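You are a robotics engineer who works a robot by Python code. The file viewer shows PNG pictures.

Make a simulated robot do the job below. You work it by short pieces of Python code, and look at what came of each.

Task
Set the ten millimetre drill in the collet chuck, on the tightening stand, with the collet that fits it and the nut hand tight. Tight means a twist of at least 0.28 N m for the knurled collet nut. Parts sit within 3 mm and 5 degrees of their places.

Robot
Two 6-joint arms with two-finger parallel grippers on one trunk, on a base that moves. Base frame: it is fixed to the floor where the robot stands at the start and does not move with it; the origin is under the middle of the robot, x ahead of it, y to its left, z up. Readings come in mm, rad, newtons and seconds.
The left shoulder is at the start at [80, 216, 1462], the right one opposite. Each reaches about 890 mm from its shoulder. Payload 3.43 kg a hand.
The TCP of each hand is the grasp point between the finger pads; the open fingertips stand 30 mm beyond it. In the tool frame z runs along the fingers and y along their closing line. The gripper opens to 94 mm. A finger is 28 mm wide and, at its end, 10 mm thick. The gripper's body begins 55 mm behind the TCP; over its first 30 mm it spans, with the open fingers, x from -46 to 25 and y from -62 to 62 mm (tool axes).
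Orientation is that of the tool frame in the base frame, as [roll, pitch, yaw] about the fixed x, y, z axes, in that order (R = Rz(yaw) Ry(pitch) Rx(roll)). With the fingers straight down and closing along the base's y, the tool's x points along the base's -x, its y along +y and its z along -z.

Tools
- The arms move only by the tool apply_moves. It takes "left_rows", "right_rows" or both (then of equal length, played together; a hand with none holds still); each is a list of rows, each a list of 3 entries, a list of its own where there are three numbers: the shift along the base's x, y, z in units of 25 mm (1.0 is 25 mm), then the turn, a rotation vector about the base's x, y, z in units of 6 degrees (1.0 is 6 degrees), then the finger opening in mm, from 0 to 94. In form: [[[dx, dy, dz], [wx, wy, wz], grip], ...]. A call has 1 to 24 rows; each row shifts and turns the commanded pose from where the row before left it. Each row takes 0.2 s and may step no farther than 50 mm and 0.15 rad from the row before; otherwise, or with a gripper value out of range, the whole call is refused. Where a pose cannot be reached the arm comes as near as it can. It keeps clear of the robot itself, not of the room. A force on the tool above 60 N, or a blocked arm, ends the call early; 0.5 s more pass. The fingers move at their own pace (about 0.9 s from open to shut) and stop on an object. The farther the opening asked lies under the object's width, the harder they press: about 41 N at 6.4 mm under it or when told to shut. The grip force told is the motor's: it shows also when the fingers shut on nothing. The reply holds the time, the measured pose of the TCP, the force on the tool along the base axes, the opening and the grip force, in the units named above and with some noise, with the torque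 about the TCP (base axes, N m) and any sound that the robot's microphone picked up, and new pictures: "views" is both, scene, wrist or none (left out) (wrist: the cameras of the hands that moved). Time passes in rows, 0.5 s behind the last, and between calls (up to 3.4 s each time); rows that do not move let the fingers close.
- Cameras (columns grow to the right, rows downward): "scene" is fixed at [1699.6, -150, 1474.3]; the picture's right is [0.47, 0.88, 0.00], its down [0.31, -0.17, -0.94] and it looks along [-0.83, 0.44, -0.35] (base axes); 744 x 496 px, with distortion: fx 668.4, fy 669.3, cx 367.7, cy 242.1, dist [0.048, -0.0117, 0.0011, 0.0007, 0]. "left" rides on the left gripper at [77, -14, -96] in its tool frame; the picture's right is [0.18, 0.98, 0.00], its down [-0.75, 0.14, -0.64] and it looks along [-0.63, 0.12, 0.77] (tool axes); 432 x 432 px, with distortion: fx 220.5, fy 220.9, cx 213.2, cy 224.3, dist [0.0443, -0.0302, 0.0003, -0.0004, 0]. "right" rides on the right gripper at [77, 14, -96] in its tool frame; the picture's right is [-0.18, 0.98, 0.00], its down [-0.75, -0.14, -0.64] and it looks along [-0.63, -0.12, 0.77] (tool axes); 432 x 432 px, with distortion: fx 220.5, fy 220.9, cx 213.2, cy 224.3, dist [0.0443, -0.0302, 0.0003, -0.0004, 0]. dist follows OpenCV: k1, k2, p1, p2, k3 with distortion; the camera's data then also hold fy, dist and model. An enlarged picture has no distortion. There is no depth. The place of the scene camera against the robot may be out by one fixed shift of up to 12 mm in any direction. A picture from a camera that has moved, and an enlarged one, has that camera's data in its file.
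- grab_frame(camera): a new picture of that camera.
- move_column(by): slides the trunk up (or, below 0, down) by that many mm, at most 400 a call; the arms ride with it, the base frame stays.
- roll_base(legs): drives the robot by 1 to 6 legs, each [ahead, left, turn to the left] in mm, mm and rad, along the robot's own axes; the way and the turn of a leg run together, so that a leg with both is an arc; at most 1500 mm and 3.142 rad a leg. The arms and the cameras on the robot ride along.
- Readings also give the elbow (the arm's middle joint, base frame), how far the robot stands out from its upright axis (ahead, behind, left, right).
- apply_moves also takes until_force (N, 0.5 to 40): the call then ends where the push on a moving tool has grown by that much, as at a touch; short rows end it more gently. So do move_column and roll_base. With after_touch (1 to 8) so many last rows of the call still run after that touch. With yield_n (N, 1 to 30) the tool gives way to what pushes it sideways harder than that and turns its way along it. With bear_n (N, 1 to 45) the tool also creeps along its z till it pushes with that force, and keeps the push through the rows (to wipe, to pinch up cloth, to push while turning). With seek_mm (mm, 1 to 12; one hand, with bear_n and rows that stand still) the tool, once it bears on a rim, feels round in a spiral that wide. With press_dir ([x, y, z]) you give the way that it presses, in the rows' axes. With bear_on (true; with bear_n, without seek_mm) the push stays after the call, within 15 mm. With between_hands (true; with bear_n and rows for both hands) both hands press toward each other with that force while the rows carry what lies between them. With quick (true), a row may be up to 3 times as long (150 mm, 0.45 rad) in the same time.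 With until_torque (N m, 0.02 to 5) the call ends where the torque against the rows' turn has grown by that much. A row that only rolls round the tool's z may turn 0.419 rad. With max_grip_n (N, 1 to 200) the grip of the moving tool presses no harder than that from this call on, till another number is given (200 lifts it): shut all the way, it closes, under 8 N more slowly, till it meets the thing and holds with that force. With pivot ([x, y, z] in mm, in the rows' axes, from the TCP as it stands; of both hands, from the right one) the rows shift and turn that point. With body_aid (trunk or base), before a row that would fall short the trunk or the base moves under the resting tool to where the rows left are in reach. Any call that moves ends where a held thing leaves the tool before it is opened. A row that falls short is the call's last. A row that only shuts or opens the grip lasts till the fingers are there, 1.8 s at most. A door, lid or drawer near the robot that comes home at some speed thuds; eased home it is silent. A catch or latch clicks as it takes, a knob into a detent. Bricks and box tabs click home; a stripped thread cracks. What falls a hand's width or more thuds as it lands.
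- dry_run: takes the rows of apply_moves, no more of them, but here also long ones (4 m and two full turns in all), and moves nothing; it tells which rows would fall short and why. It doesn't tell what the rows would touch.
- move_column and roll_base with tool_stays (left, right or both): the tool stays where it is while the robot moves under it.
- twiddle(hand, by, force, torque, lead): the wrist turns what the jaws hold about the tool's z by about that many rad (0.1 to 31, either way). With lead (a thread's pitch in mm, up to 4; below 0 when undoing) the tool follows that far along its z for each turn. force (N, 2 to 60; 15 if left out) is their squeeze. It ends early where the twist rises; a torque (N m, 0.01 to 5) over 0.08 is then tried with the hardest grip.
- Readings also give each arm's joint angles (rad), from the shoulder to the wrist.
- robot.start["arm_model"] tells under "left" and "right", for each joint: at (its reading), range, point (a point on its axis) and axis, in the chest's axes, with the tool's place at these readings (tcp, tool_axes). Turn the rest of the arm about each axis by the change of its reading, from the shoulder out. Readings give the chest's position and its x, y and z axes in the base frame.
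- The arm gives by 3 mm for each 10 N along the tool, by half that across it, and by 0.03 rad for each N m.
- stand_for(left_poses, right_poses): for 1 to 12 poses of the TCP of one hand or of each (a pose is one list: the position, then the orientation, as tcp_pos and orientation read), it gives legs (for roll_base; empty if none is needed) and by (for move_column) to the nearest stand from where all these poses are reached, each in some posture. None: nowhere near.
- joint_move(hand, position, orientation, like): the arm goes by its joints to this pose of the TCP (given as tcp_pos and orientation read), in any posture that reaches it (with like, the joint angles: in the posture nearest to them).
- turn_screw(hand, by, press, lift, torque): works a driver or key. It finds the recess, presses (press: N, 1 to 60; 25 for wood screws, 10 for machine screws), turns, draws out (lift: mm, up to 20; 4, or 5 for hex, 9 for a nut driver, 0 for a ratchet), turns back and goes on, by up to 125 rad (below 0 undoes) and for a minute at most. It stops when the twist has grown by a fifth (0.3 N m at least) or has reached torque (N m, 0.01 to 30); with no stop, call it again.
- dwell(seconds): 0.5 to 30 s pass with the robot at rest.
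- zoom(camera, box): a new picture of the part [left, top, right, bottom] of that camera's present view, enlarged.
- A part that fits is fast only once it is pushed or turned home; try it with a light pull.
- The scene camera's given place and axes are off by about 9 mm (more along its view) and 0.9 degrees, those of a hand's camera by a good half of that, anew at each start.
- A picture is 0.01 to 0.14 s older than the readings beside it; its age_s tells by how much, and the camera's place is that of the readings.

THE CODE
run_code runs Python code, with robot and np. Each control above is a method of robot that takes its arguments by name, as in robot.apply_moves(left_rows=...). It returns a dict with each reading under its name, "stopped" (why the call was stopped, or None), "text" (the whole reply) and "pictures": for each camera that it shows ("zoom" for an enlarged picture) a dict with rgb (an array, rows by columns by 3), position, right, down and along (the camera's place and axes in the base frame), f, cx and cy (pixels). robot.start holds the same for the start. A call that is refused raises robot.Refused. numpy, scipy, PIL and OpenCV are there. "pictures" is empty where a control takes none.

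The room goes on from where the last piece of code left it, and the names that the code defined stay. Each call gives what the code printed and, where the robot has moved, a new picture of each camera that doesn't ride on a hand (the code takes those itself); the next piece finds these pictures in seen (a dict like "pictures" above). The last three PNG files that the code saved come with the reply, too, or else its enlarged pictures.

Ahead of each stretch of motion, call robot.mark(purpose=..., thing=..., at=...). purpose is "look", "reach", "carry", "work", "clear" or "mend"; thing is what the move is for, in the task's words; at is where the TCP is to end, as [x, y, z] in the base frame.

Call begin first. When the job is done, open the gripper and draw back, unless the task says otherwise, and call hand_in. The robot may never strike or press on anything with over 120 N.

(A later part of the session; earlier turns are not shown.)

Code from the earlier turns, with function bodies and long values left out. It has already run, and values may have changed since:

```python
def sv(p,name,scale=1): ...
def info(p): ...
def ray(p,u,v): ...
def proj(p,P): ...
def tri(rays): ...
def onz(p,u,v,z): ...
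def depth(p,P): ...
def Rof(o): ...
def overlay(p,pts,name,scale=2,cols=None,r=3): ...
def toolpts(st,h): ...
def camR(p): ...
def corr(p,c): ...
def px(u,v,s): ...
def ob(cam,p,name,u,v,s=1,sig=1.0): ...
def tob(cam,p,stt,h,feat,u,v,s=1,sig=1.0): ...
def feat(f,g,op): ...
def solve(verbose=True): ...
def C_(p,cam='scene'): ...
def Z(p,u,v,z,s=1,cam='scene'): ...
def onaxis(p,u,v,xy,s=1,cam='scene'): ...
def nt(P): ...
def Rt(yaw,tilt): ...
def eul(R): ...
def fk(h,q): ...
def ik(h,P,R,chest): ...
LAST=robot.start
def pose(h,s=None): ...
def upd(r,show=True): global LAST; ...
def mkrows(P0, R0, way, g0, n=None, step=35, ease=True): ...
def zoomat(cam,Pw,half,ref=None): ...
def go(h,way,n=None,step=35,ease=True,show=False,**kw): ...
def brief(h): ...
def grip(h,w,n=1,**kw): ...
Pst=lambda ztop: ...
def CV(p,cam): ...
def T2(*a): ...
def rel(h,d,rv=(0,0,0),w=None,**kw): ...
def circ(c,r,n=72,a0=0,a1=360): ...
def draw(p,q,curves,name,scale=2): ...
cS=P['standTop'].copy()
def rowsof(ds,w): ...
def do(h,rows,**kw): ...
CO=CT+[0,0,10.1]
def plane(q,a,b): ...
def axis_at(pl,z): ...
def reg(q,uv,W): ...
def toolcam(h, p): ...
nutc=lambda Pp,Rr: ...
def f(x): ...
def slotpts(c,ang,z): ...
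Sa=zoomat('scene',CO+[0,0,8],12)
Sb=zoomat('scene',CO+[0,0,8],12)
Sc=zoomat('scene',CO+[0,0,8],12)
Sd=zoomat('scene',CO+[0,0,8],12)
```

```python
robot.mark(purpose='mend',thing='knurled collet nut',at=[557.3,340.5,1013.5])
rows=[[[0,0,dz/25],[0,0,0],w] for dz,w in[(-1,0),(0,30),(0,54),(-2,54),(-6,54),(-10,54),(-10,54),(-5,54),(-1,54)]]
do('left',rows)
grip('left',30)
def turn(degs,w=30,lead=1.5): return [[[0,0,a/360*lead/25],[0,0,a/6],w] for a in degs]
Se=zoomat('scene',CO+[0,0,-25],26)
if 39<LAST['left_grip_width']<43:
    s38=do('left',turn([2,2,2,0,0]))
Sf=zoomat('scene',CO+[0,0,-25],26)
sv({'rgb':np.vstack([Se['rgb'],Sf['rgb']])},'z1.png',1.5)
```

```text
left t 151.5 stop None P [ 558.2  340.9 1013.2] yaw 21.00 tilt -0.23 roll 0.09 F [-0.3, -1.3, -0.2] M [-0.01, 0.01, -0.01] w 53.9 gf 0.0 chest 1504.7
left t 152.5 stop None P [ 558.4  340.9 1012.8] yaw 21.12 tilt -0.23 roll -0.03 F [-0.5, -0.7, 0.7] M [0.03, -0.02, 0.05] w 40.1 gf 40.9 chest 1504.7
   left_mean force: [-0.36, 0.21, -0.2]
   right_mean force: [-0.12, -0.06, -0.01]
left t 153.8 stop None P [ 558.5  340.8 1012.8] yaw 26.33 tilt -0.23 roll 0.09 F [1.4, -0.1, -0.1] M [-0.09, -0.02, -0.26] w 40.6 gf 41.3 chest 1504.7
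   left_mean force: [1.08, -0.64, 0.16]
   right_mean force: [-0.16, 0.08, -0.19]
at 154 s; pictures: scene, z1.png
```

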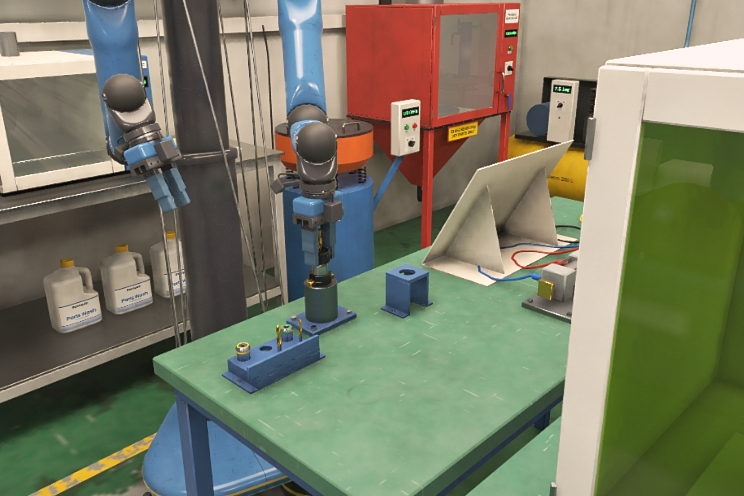

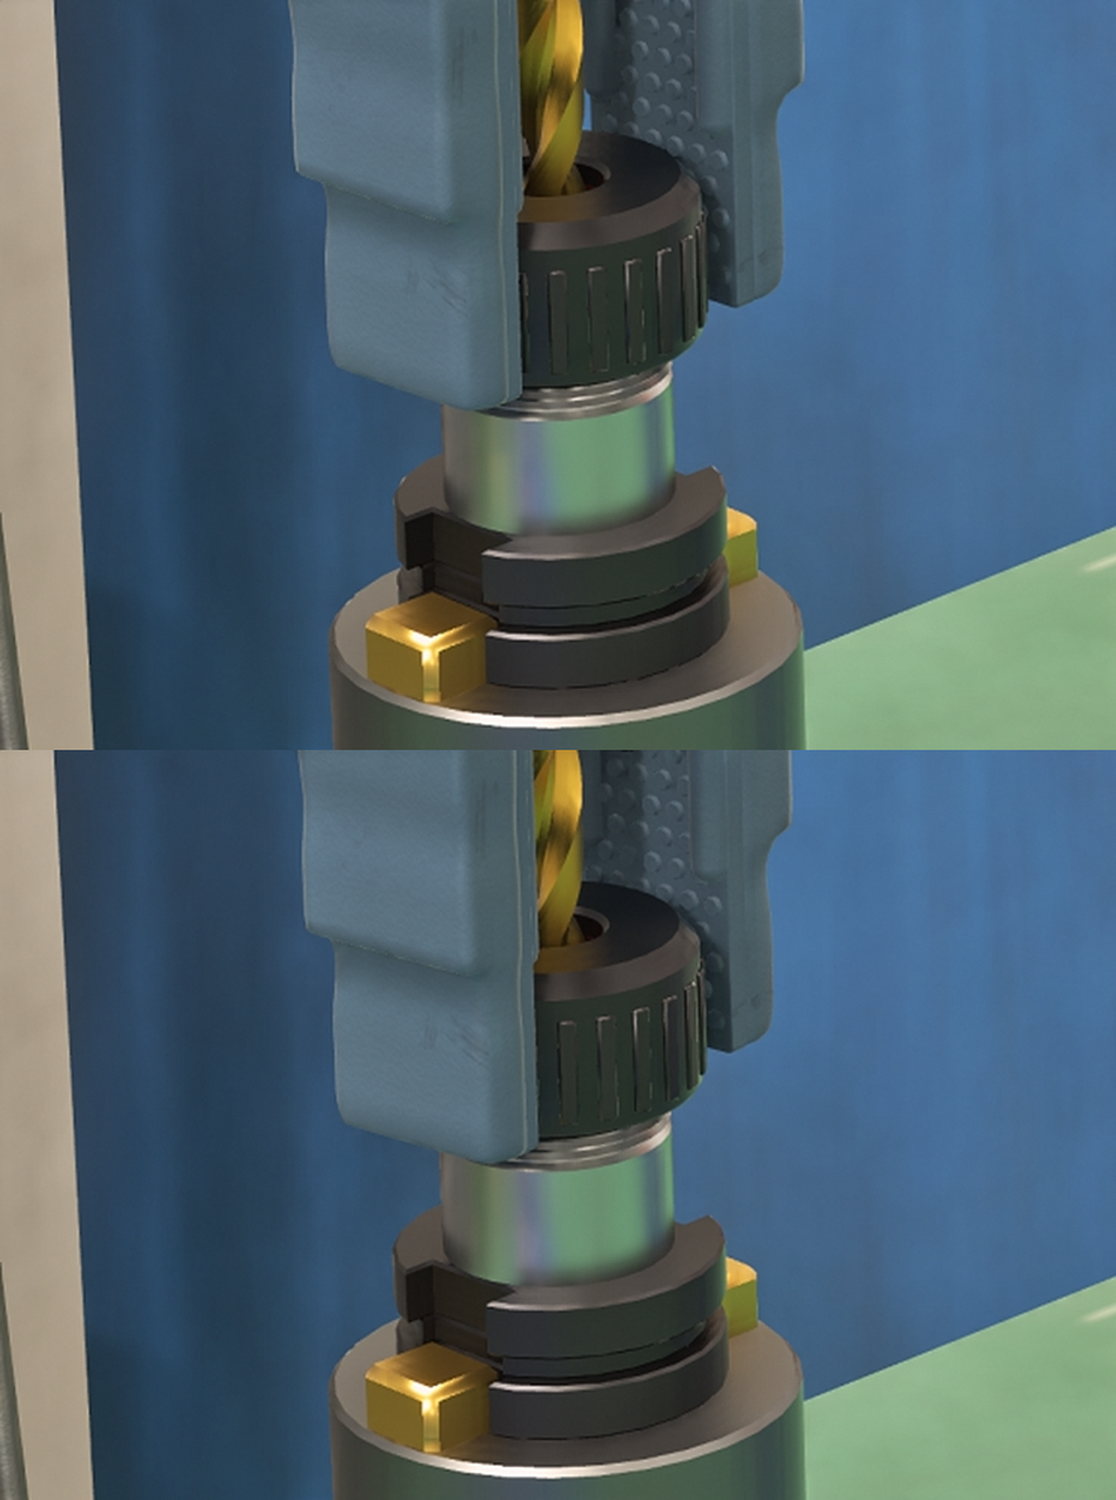

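```python
s39=do('left',turn([6,8,8,8,5]))
robot.mark(purpose='mend',thing='ten millimetre drill',at=[557.5,340.7,1041.5])
rows=[[[0,0,dz/25],[0,0,0],w] for dz,w in[(0,52),(0,52),(0,52),(4,52),(9,52),(10,52),(4,46),(1,22)]]
do('left',rows)
s40=grip('left',0)
if 7<LAST['left_grip_width']<11.5:
    s41=do('left',rowsof([[0,0,2],[0,0,4]]+[[0,0,5]]*8+[[0,0,3]],0),until_force=4)
Sg=zoomat('scene',CO+[0,0,20],20); sv(Sg,'z2.png',1.5)
a=zoomat('left',CO+[0,0,8],40); sv(a,'z1.png',2)
```

```text
left t 155.1 stop None P [ 558.   341.2 1013. ] yaw 62.26 tilt -0.17 roll 0.09 F [1.6, 1.5, 0.5] M [0.04, -0.02, -0.01] w 40.6 gf 40.9 chest 1504.7
left t 157.7 stop None P [ 558.1  340.4 1040.9] yaw 62.26 tilt -0.17 roll 0.09 F [-1.1, 0.5, 1.0] M [0.0, 0.0, 0.01] w 22.1 gf 0.2 chest 1504.7
left t 158.5 stop None P [ 558.   338.9 1040.9] yaw 62.26 tilt -0.17 roll 0.09 F [0.1, 0.0, -0.2] M [0.03, 0.0, 0.01] w 8.8 gf 40.4 chest 1504.7
   left_mean force: [-0.13, 0.05, -0.13]
   right_mean force: [0.01, 0.42, -0.04]
left t 161.1 stop None P [ 558.9  340.8 1089.3] yaw 62.26 tilt -0.17 roll 0.09 F [0.5, -0.1, 0.3] M [-0.01, -0.01, 0.04] w 8.8 gf 41.1 chest 1504.7
at 161 s; pictures: scene, z2.png, z1.png
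```

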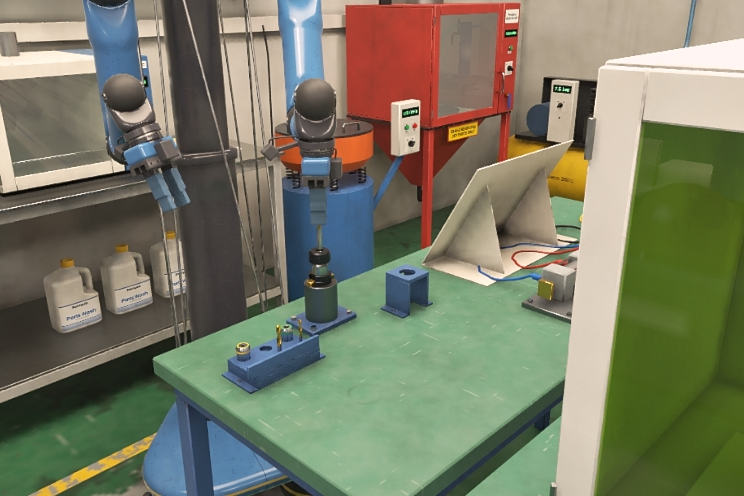

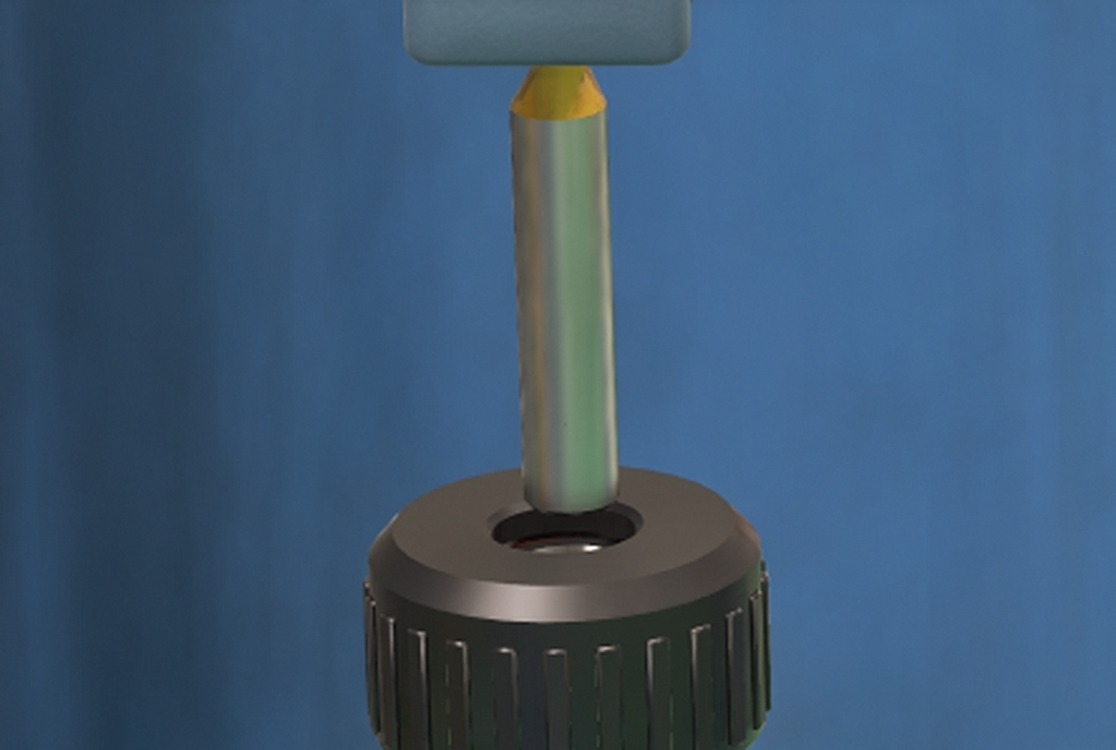

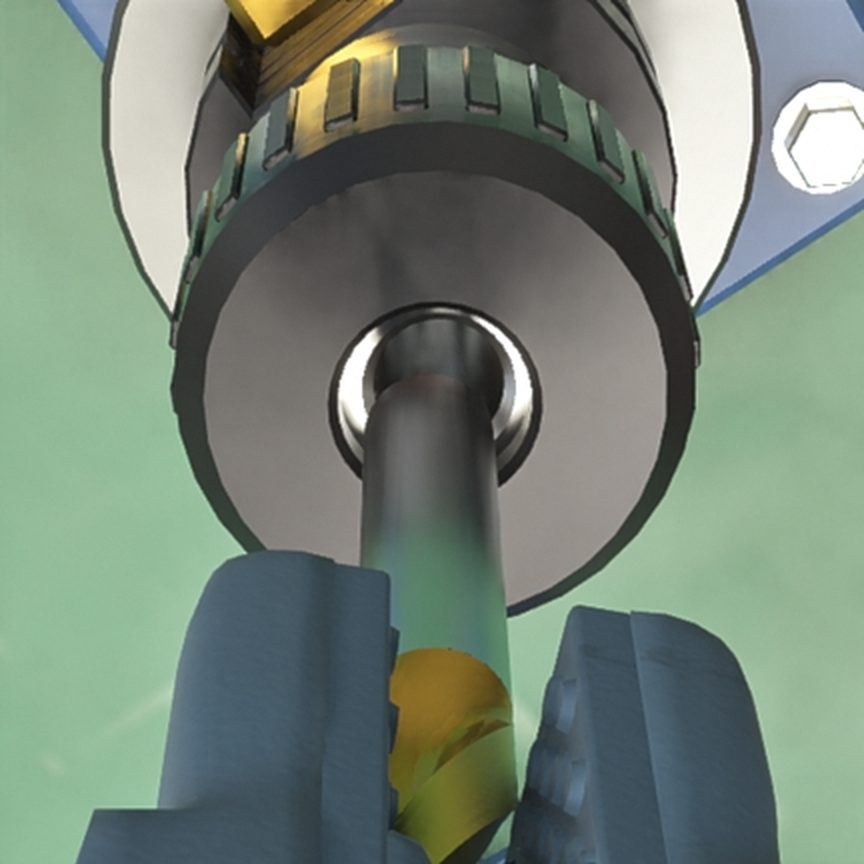

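```python
s42=do('left',rowsof([[-.6,-.5,-3],[0,0,-3],[0,0,-3]]+[[0,0,-5]]*7+[[0,0,-3]],0),until_force=6)
if s42['stopped'] is None:
    s43=do('left',rowsof([[0,0,-1.5]]*10,0),until_force=22)
Sg=zoomat('scene',CO+[0,0,8],12); sv(Sg,'z2.png',1.5)
```

```text
left t 163.6 stop None P [ 556.9  341.8 1043.3] yaw 62.26 tilt -0.17 roll 0.09 F [-0.2, -0.4, -0.4] M [0.02, 0.03, -0.03] w 8.8 gf 41.0 chest 1504.7
left t 166.2 stop stopped in row 10 (left hand): the force on the tool changed by as much as was asked; the commanded pose now lies on the row's line, as far along as the tool got P [ 556.8  340.5 1040.2] yaw 62.26 tilt -0.17 roll 0.15 F [1.5, -0.2, 3.1] M [0.02, -0.07, -0.02] w 8.8 gf 40.9 chest 1504.5
   stopped in row 10 (left hand): the force on the tool changed by as much as was asked; the commanded pose now lies on the row's line, as far along as the tool got
at 166 s; pictures: scene, z2.png
```

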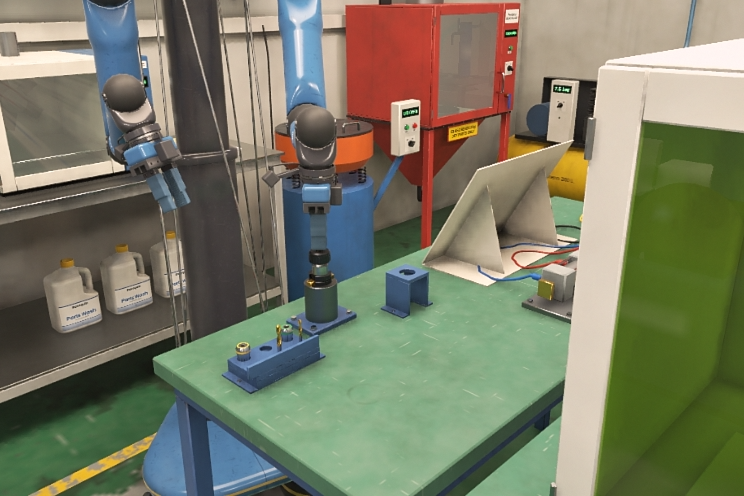

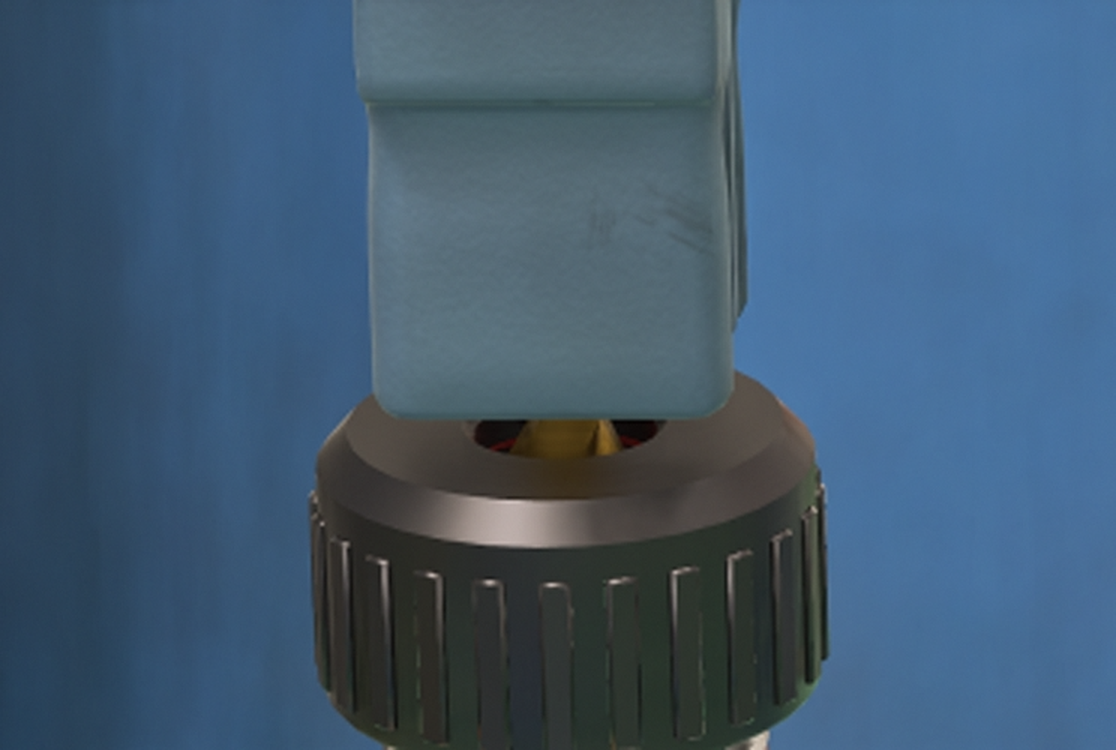

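```python
robot.mark(purpose='work',thing='knurled collet nut',at=[557.5,340.8,1013])
rows=[[[0,0,dz/25],[0,0,0],w] for dz,w in[(0,30),(0,54),(-1,54),(-4,54),(-8,54),(-8,54),(-4,54),(-1,54)]]
do('left',rows)
grip('left',30)
if 39<LAST['left_grip_width']<43:
    s44=do('left',turn([-5,-7,-7,-6,-5,-4,-3,-2,-1.2,-1,0,0]),until_torque=0.55)
a=zoomat('scene',CO+[0,0,-25],26); sv(a,'z1.png',1.5)
```

```text
left t 168.8 stop None P [ 557.7  340.1 1013.2] yaw 62.26 tilt -0.11 roll 0.09 F [1.4, 0.4, -0.8] M [-0.02, -0.01, -0.04] w 53.8 gf 0.1 chest 1504.7
left t 169.6 stop None P [ 557.7  340.1 1012.8] yaw 62.26 tilt -0.11 roll 0.09 F [-0.3, -0.5, 0.7] M [-0.06, -0.08, -0.01] w 40.1 gf 40.9 chest 1504.7
   left_mean force: [-0.19, 0.26, -0.12]
   right_mean force: [-0.08, 0.23, 0.35]
left t 173.6 stop None P [ 557.8  340.1 1012.7] yaw 21.46 tilt -0.17 roll -0.03 F [2.5, -1.6, -0.7] M [-0.01, -0.04, 0.37] w 40.0 gf 41.2 chest 1505.9
   left_mean force: [1.63, -1.14, -0.24]
   right_mean force: [-0.36, -0.01, -0.13]
at 174 s; pictures: scene, z1.png
```

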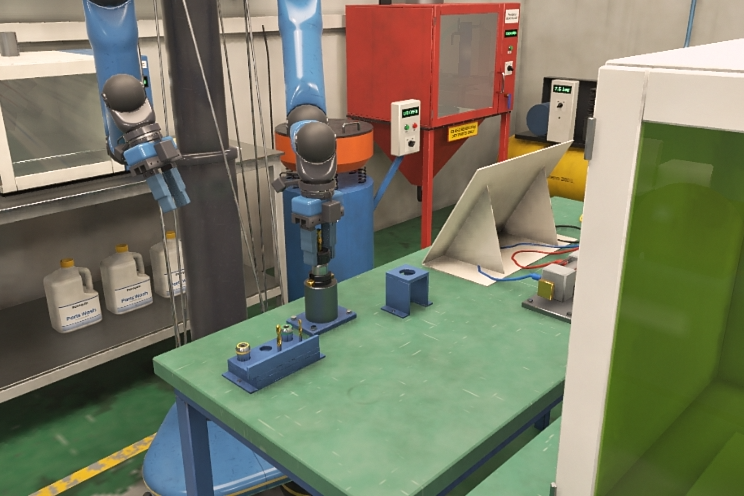

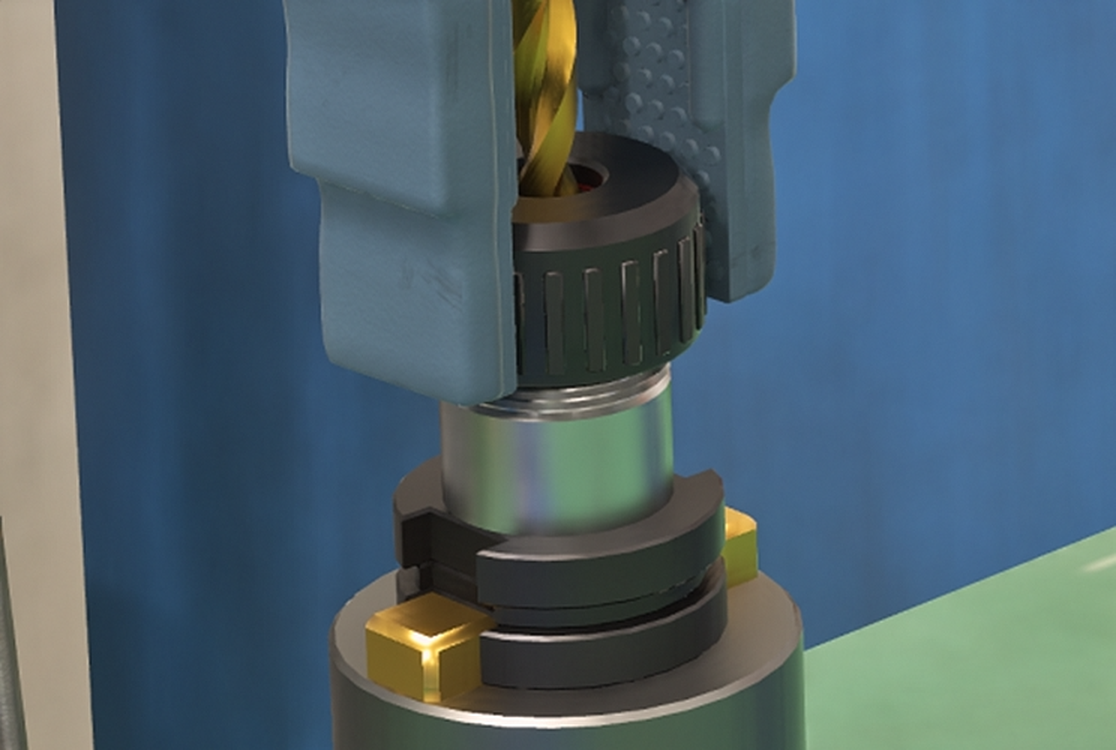

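```python
s45=do('left',turn([-1,-1,-1,-1,0,0]),until_torque=0.2)
a=zoomat('scene',CO+[0,0,-25],26); sv(a,'z1.png',1.5)
```

```text
left t 175.3 stop stopped in row 4 (left hand): the torque grew by the amount asked; the commanded pose is now the measured one P [ 557.7  340.1 1012.7] yaw 18.88 tilt -0.17 roll -0.09 F [1.8, -1.0, -0.2] M [0.03, -0.05, 0.06] w 40.0 gf 41.2 chest 1505.9
   stopped in row 4 (left hand): the torque grew by the amount asked; the commanded pose is now the measured one
at 175 s; pictures: scene, z1.png
```

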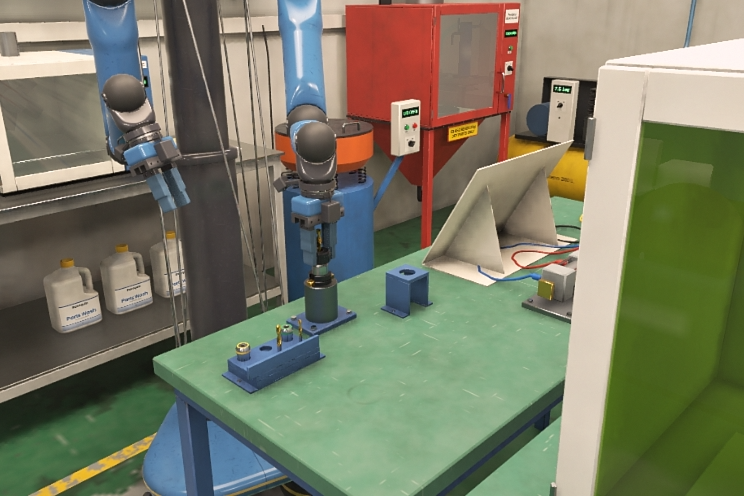

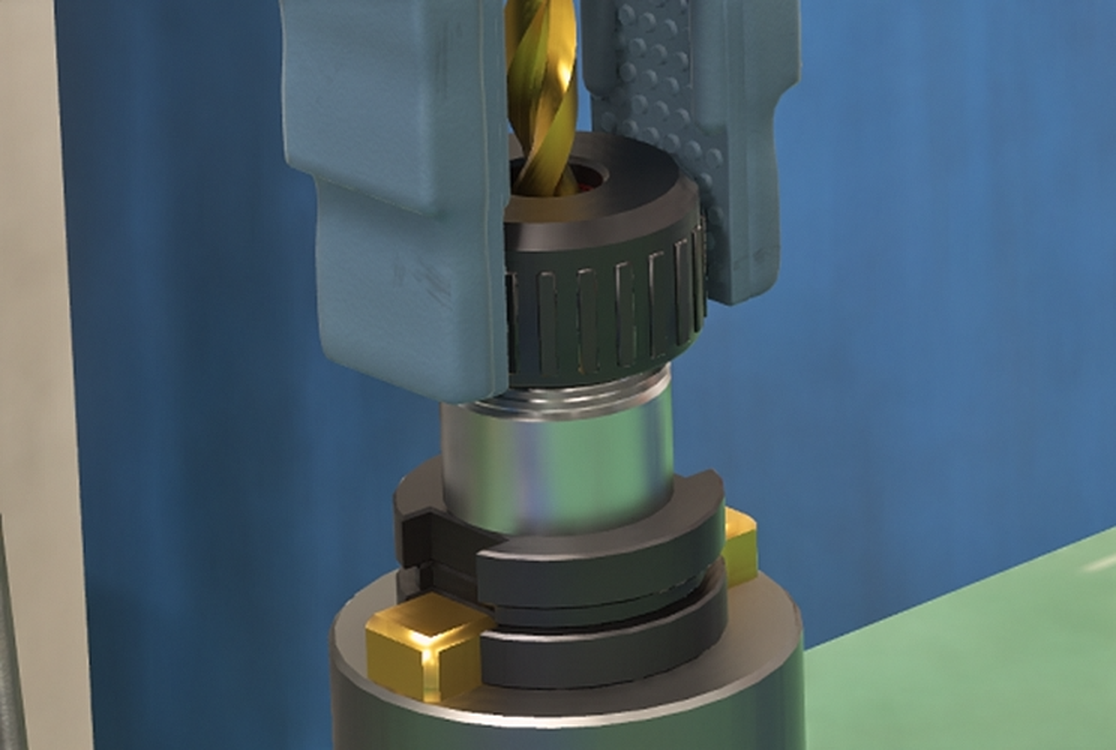

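```python
P0,R0_=pose('left')
Pend=np.array([470,350,1100.])
way=[(P0+[0,0,45],R0_,66),(P0+[-25,-6,75],Rt(16,5),66),(Pend,Rt(5,20),66)]
t=robot.dry_run(left_rows=mkrows(P0,R0_,way,62,n=8))['text']; print(t)
if t.startswith('every'):
    robot.mark(purpose='clear',thing='knurled collet nut',at=Pend.tolist())
    grip('left',62)
    s46=go('left',way,n=8)
a=zoomat('scene',CO+[0,0,-12],42); S46=a
draw(a,C_(a),[(np.array([cS+[0,0,z] for z in range(0,118,4)]),'cyan'),(slotpts(cS,-72.3,cS[2]+19.5),'red'),(circ(cS,23),'yellow')],'z1.png',2)
a=robot.zoom(camera='scene',box=[200,215,480,410])['pictures']['zoom']; sv(a,'z2.png',2)
print(proj(C_(S46),[cS[0],cS[1],1049.5])*2)
```

```text
every row is in reach
left t 176.0 stop None P [ 556.7  341.3 1013.5] yaw 18.88 tilt -0.17 roll -0.09 F [-0.4, -0.3, 0.1] M [0.03, -0.03, 0.03] w 62.0 gf 0.1 chest 1505.3
   left_mean force: [0.51, -0.72, -0.62]
   right_mean force: [0.02, 0.19, 0.11]
left t 178.1 stop None P [ 469.   349.1 1100.4] yaw 5.11 tilt 19.94 roll 0.09 F [-0.4, -0.9, 0.2] M [-0.05, 0.0, 0.0] w 66.1 gf 0.1 chest 1505.3
[[726.96 146.73]]
at 178 s; pictures: scene, z1.png, z2.png
```

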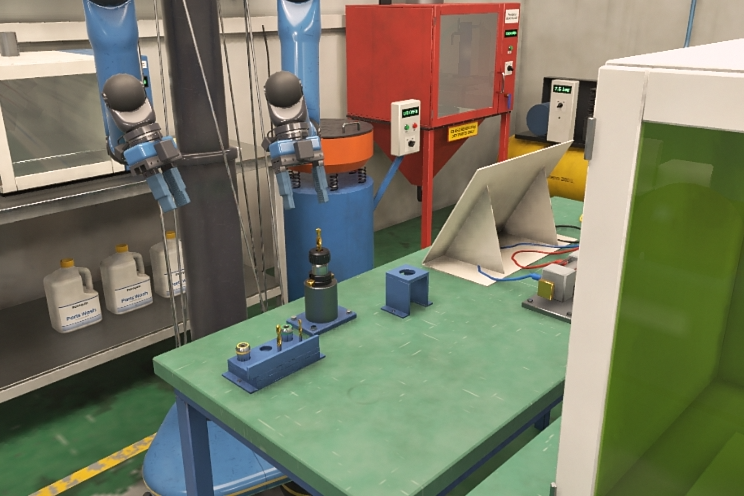

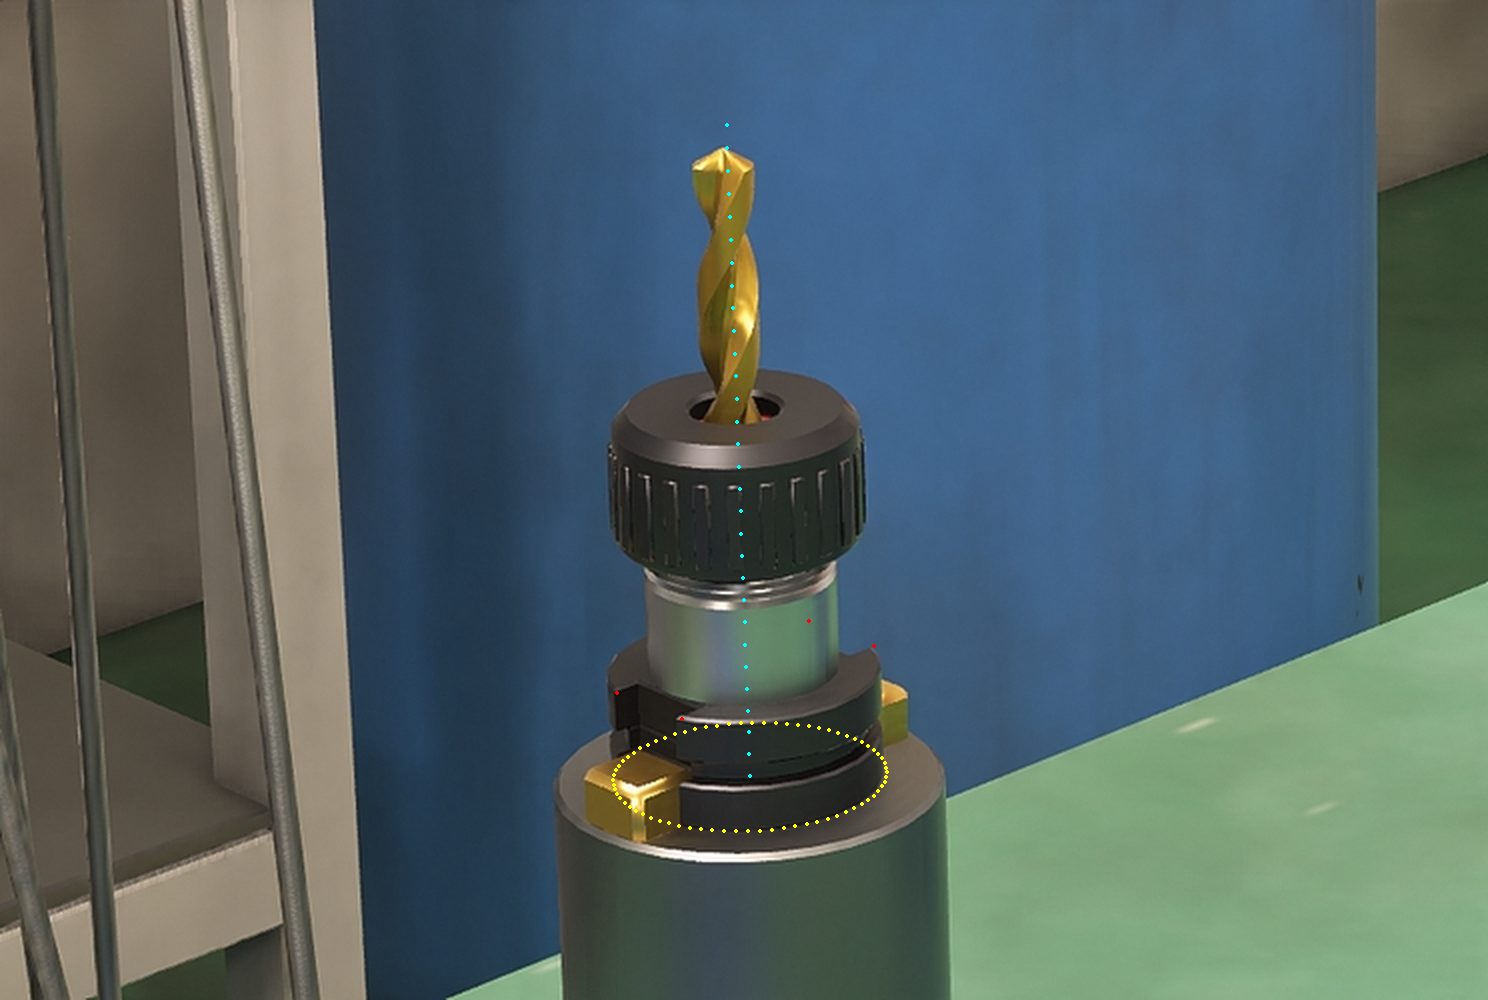

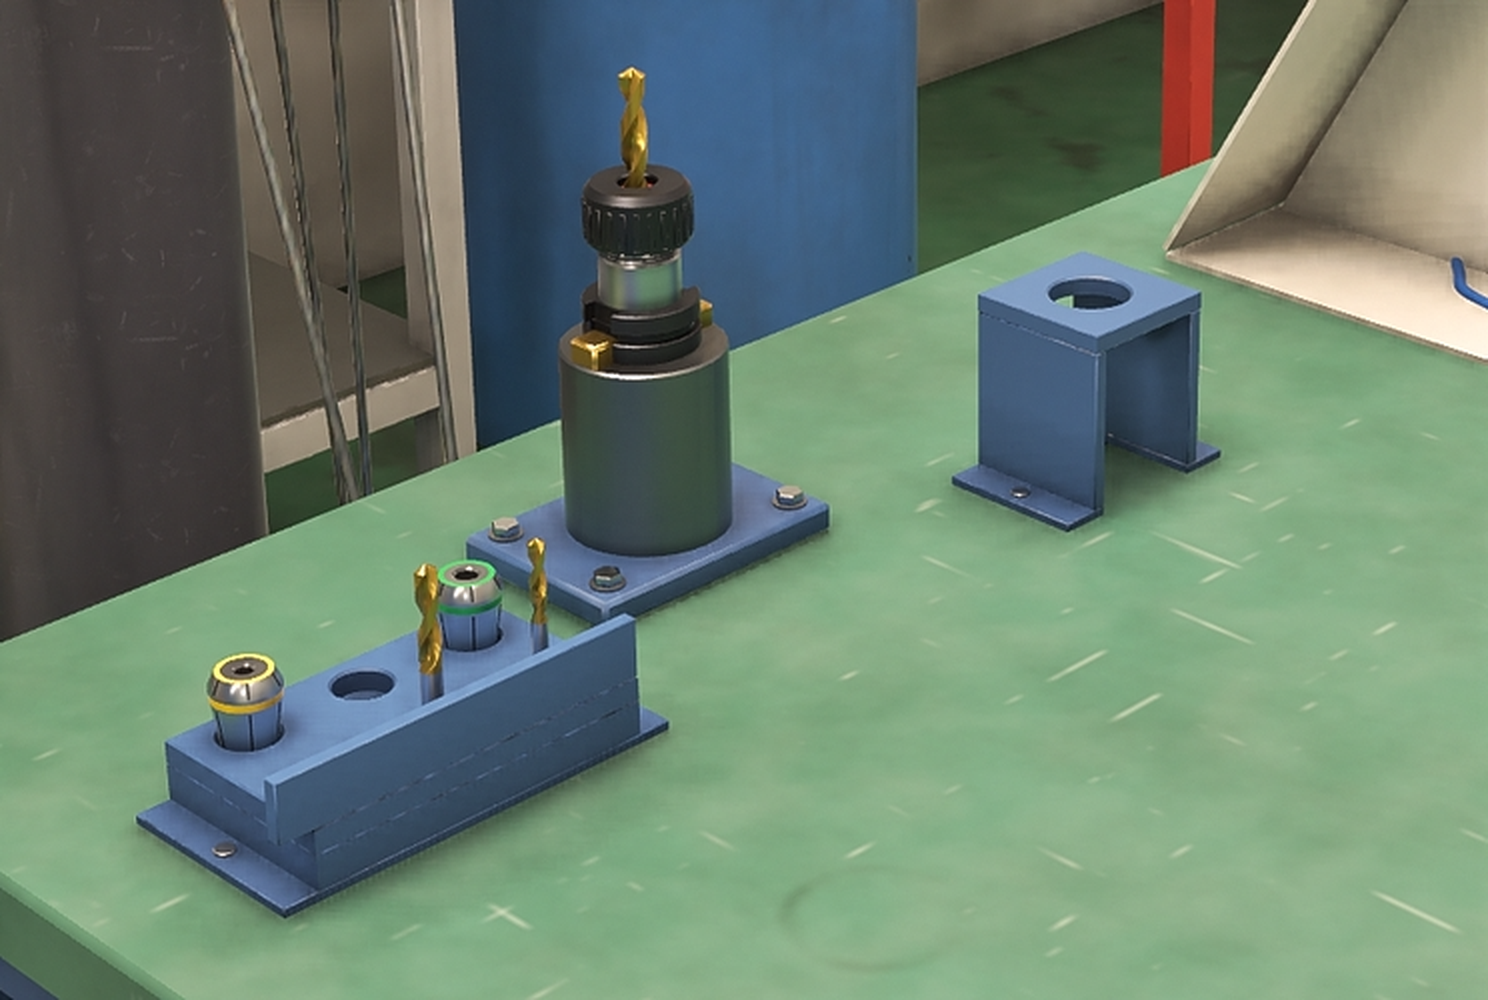

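Request:
hand_in()

```text
Handed in.
```

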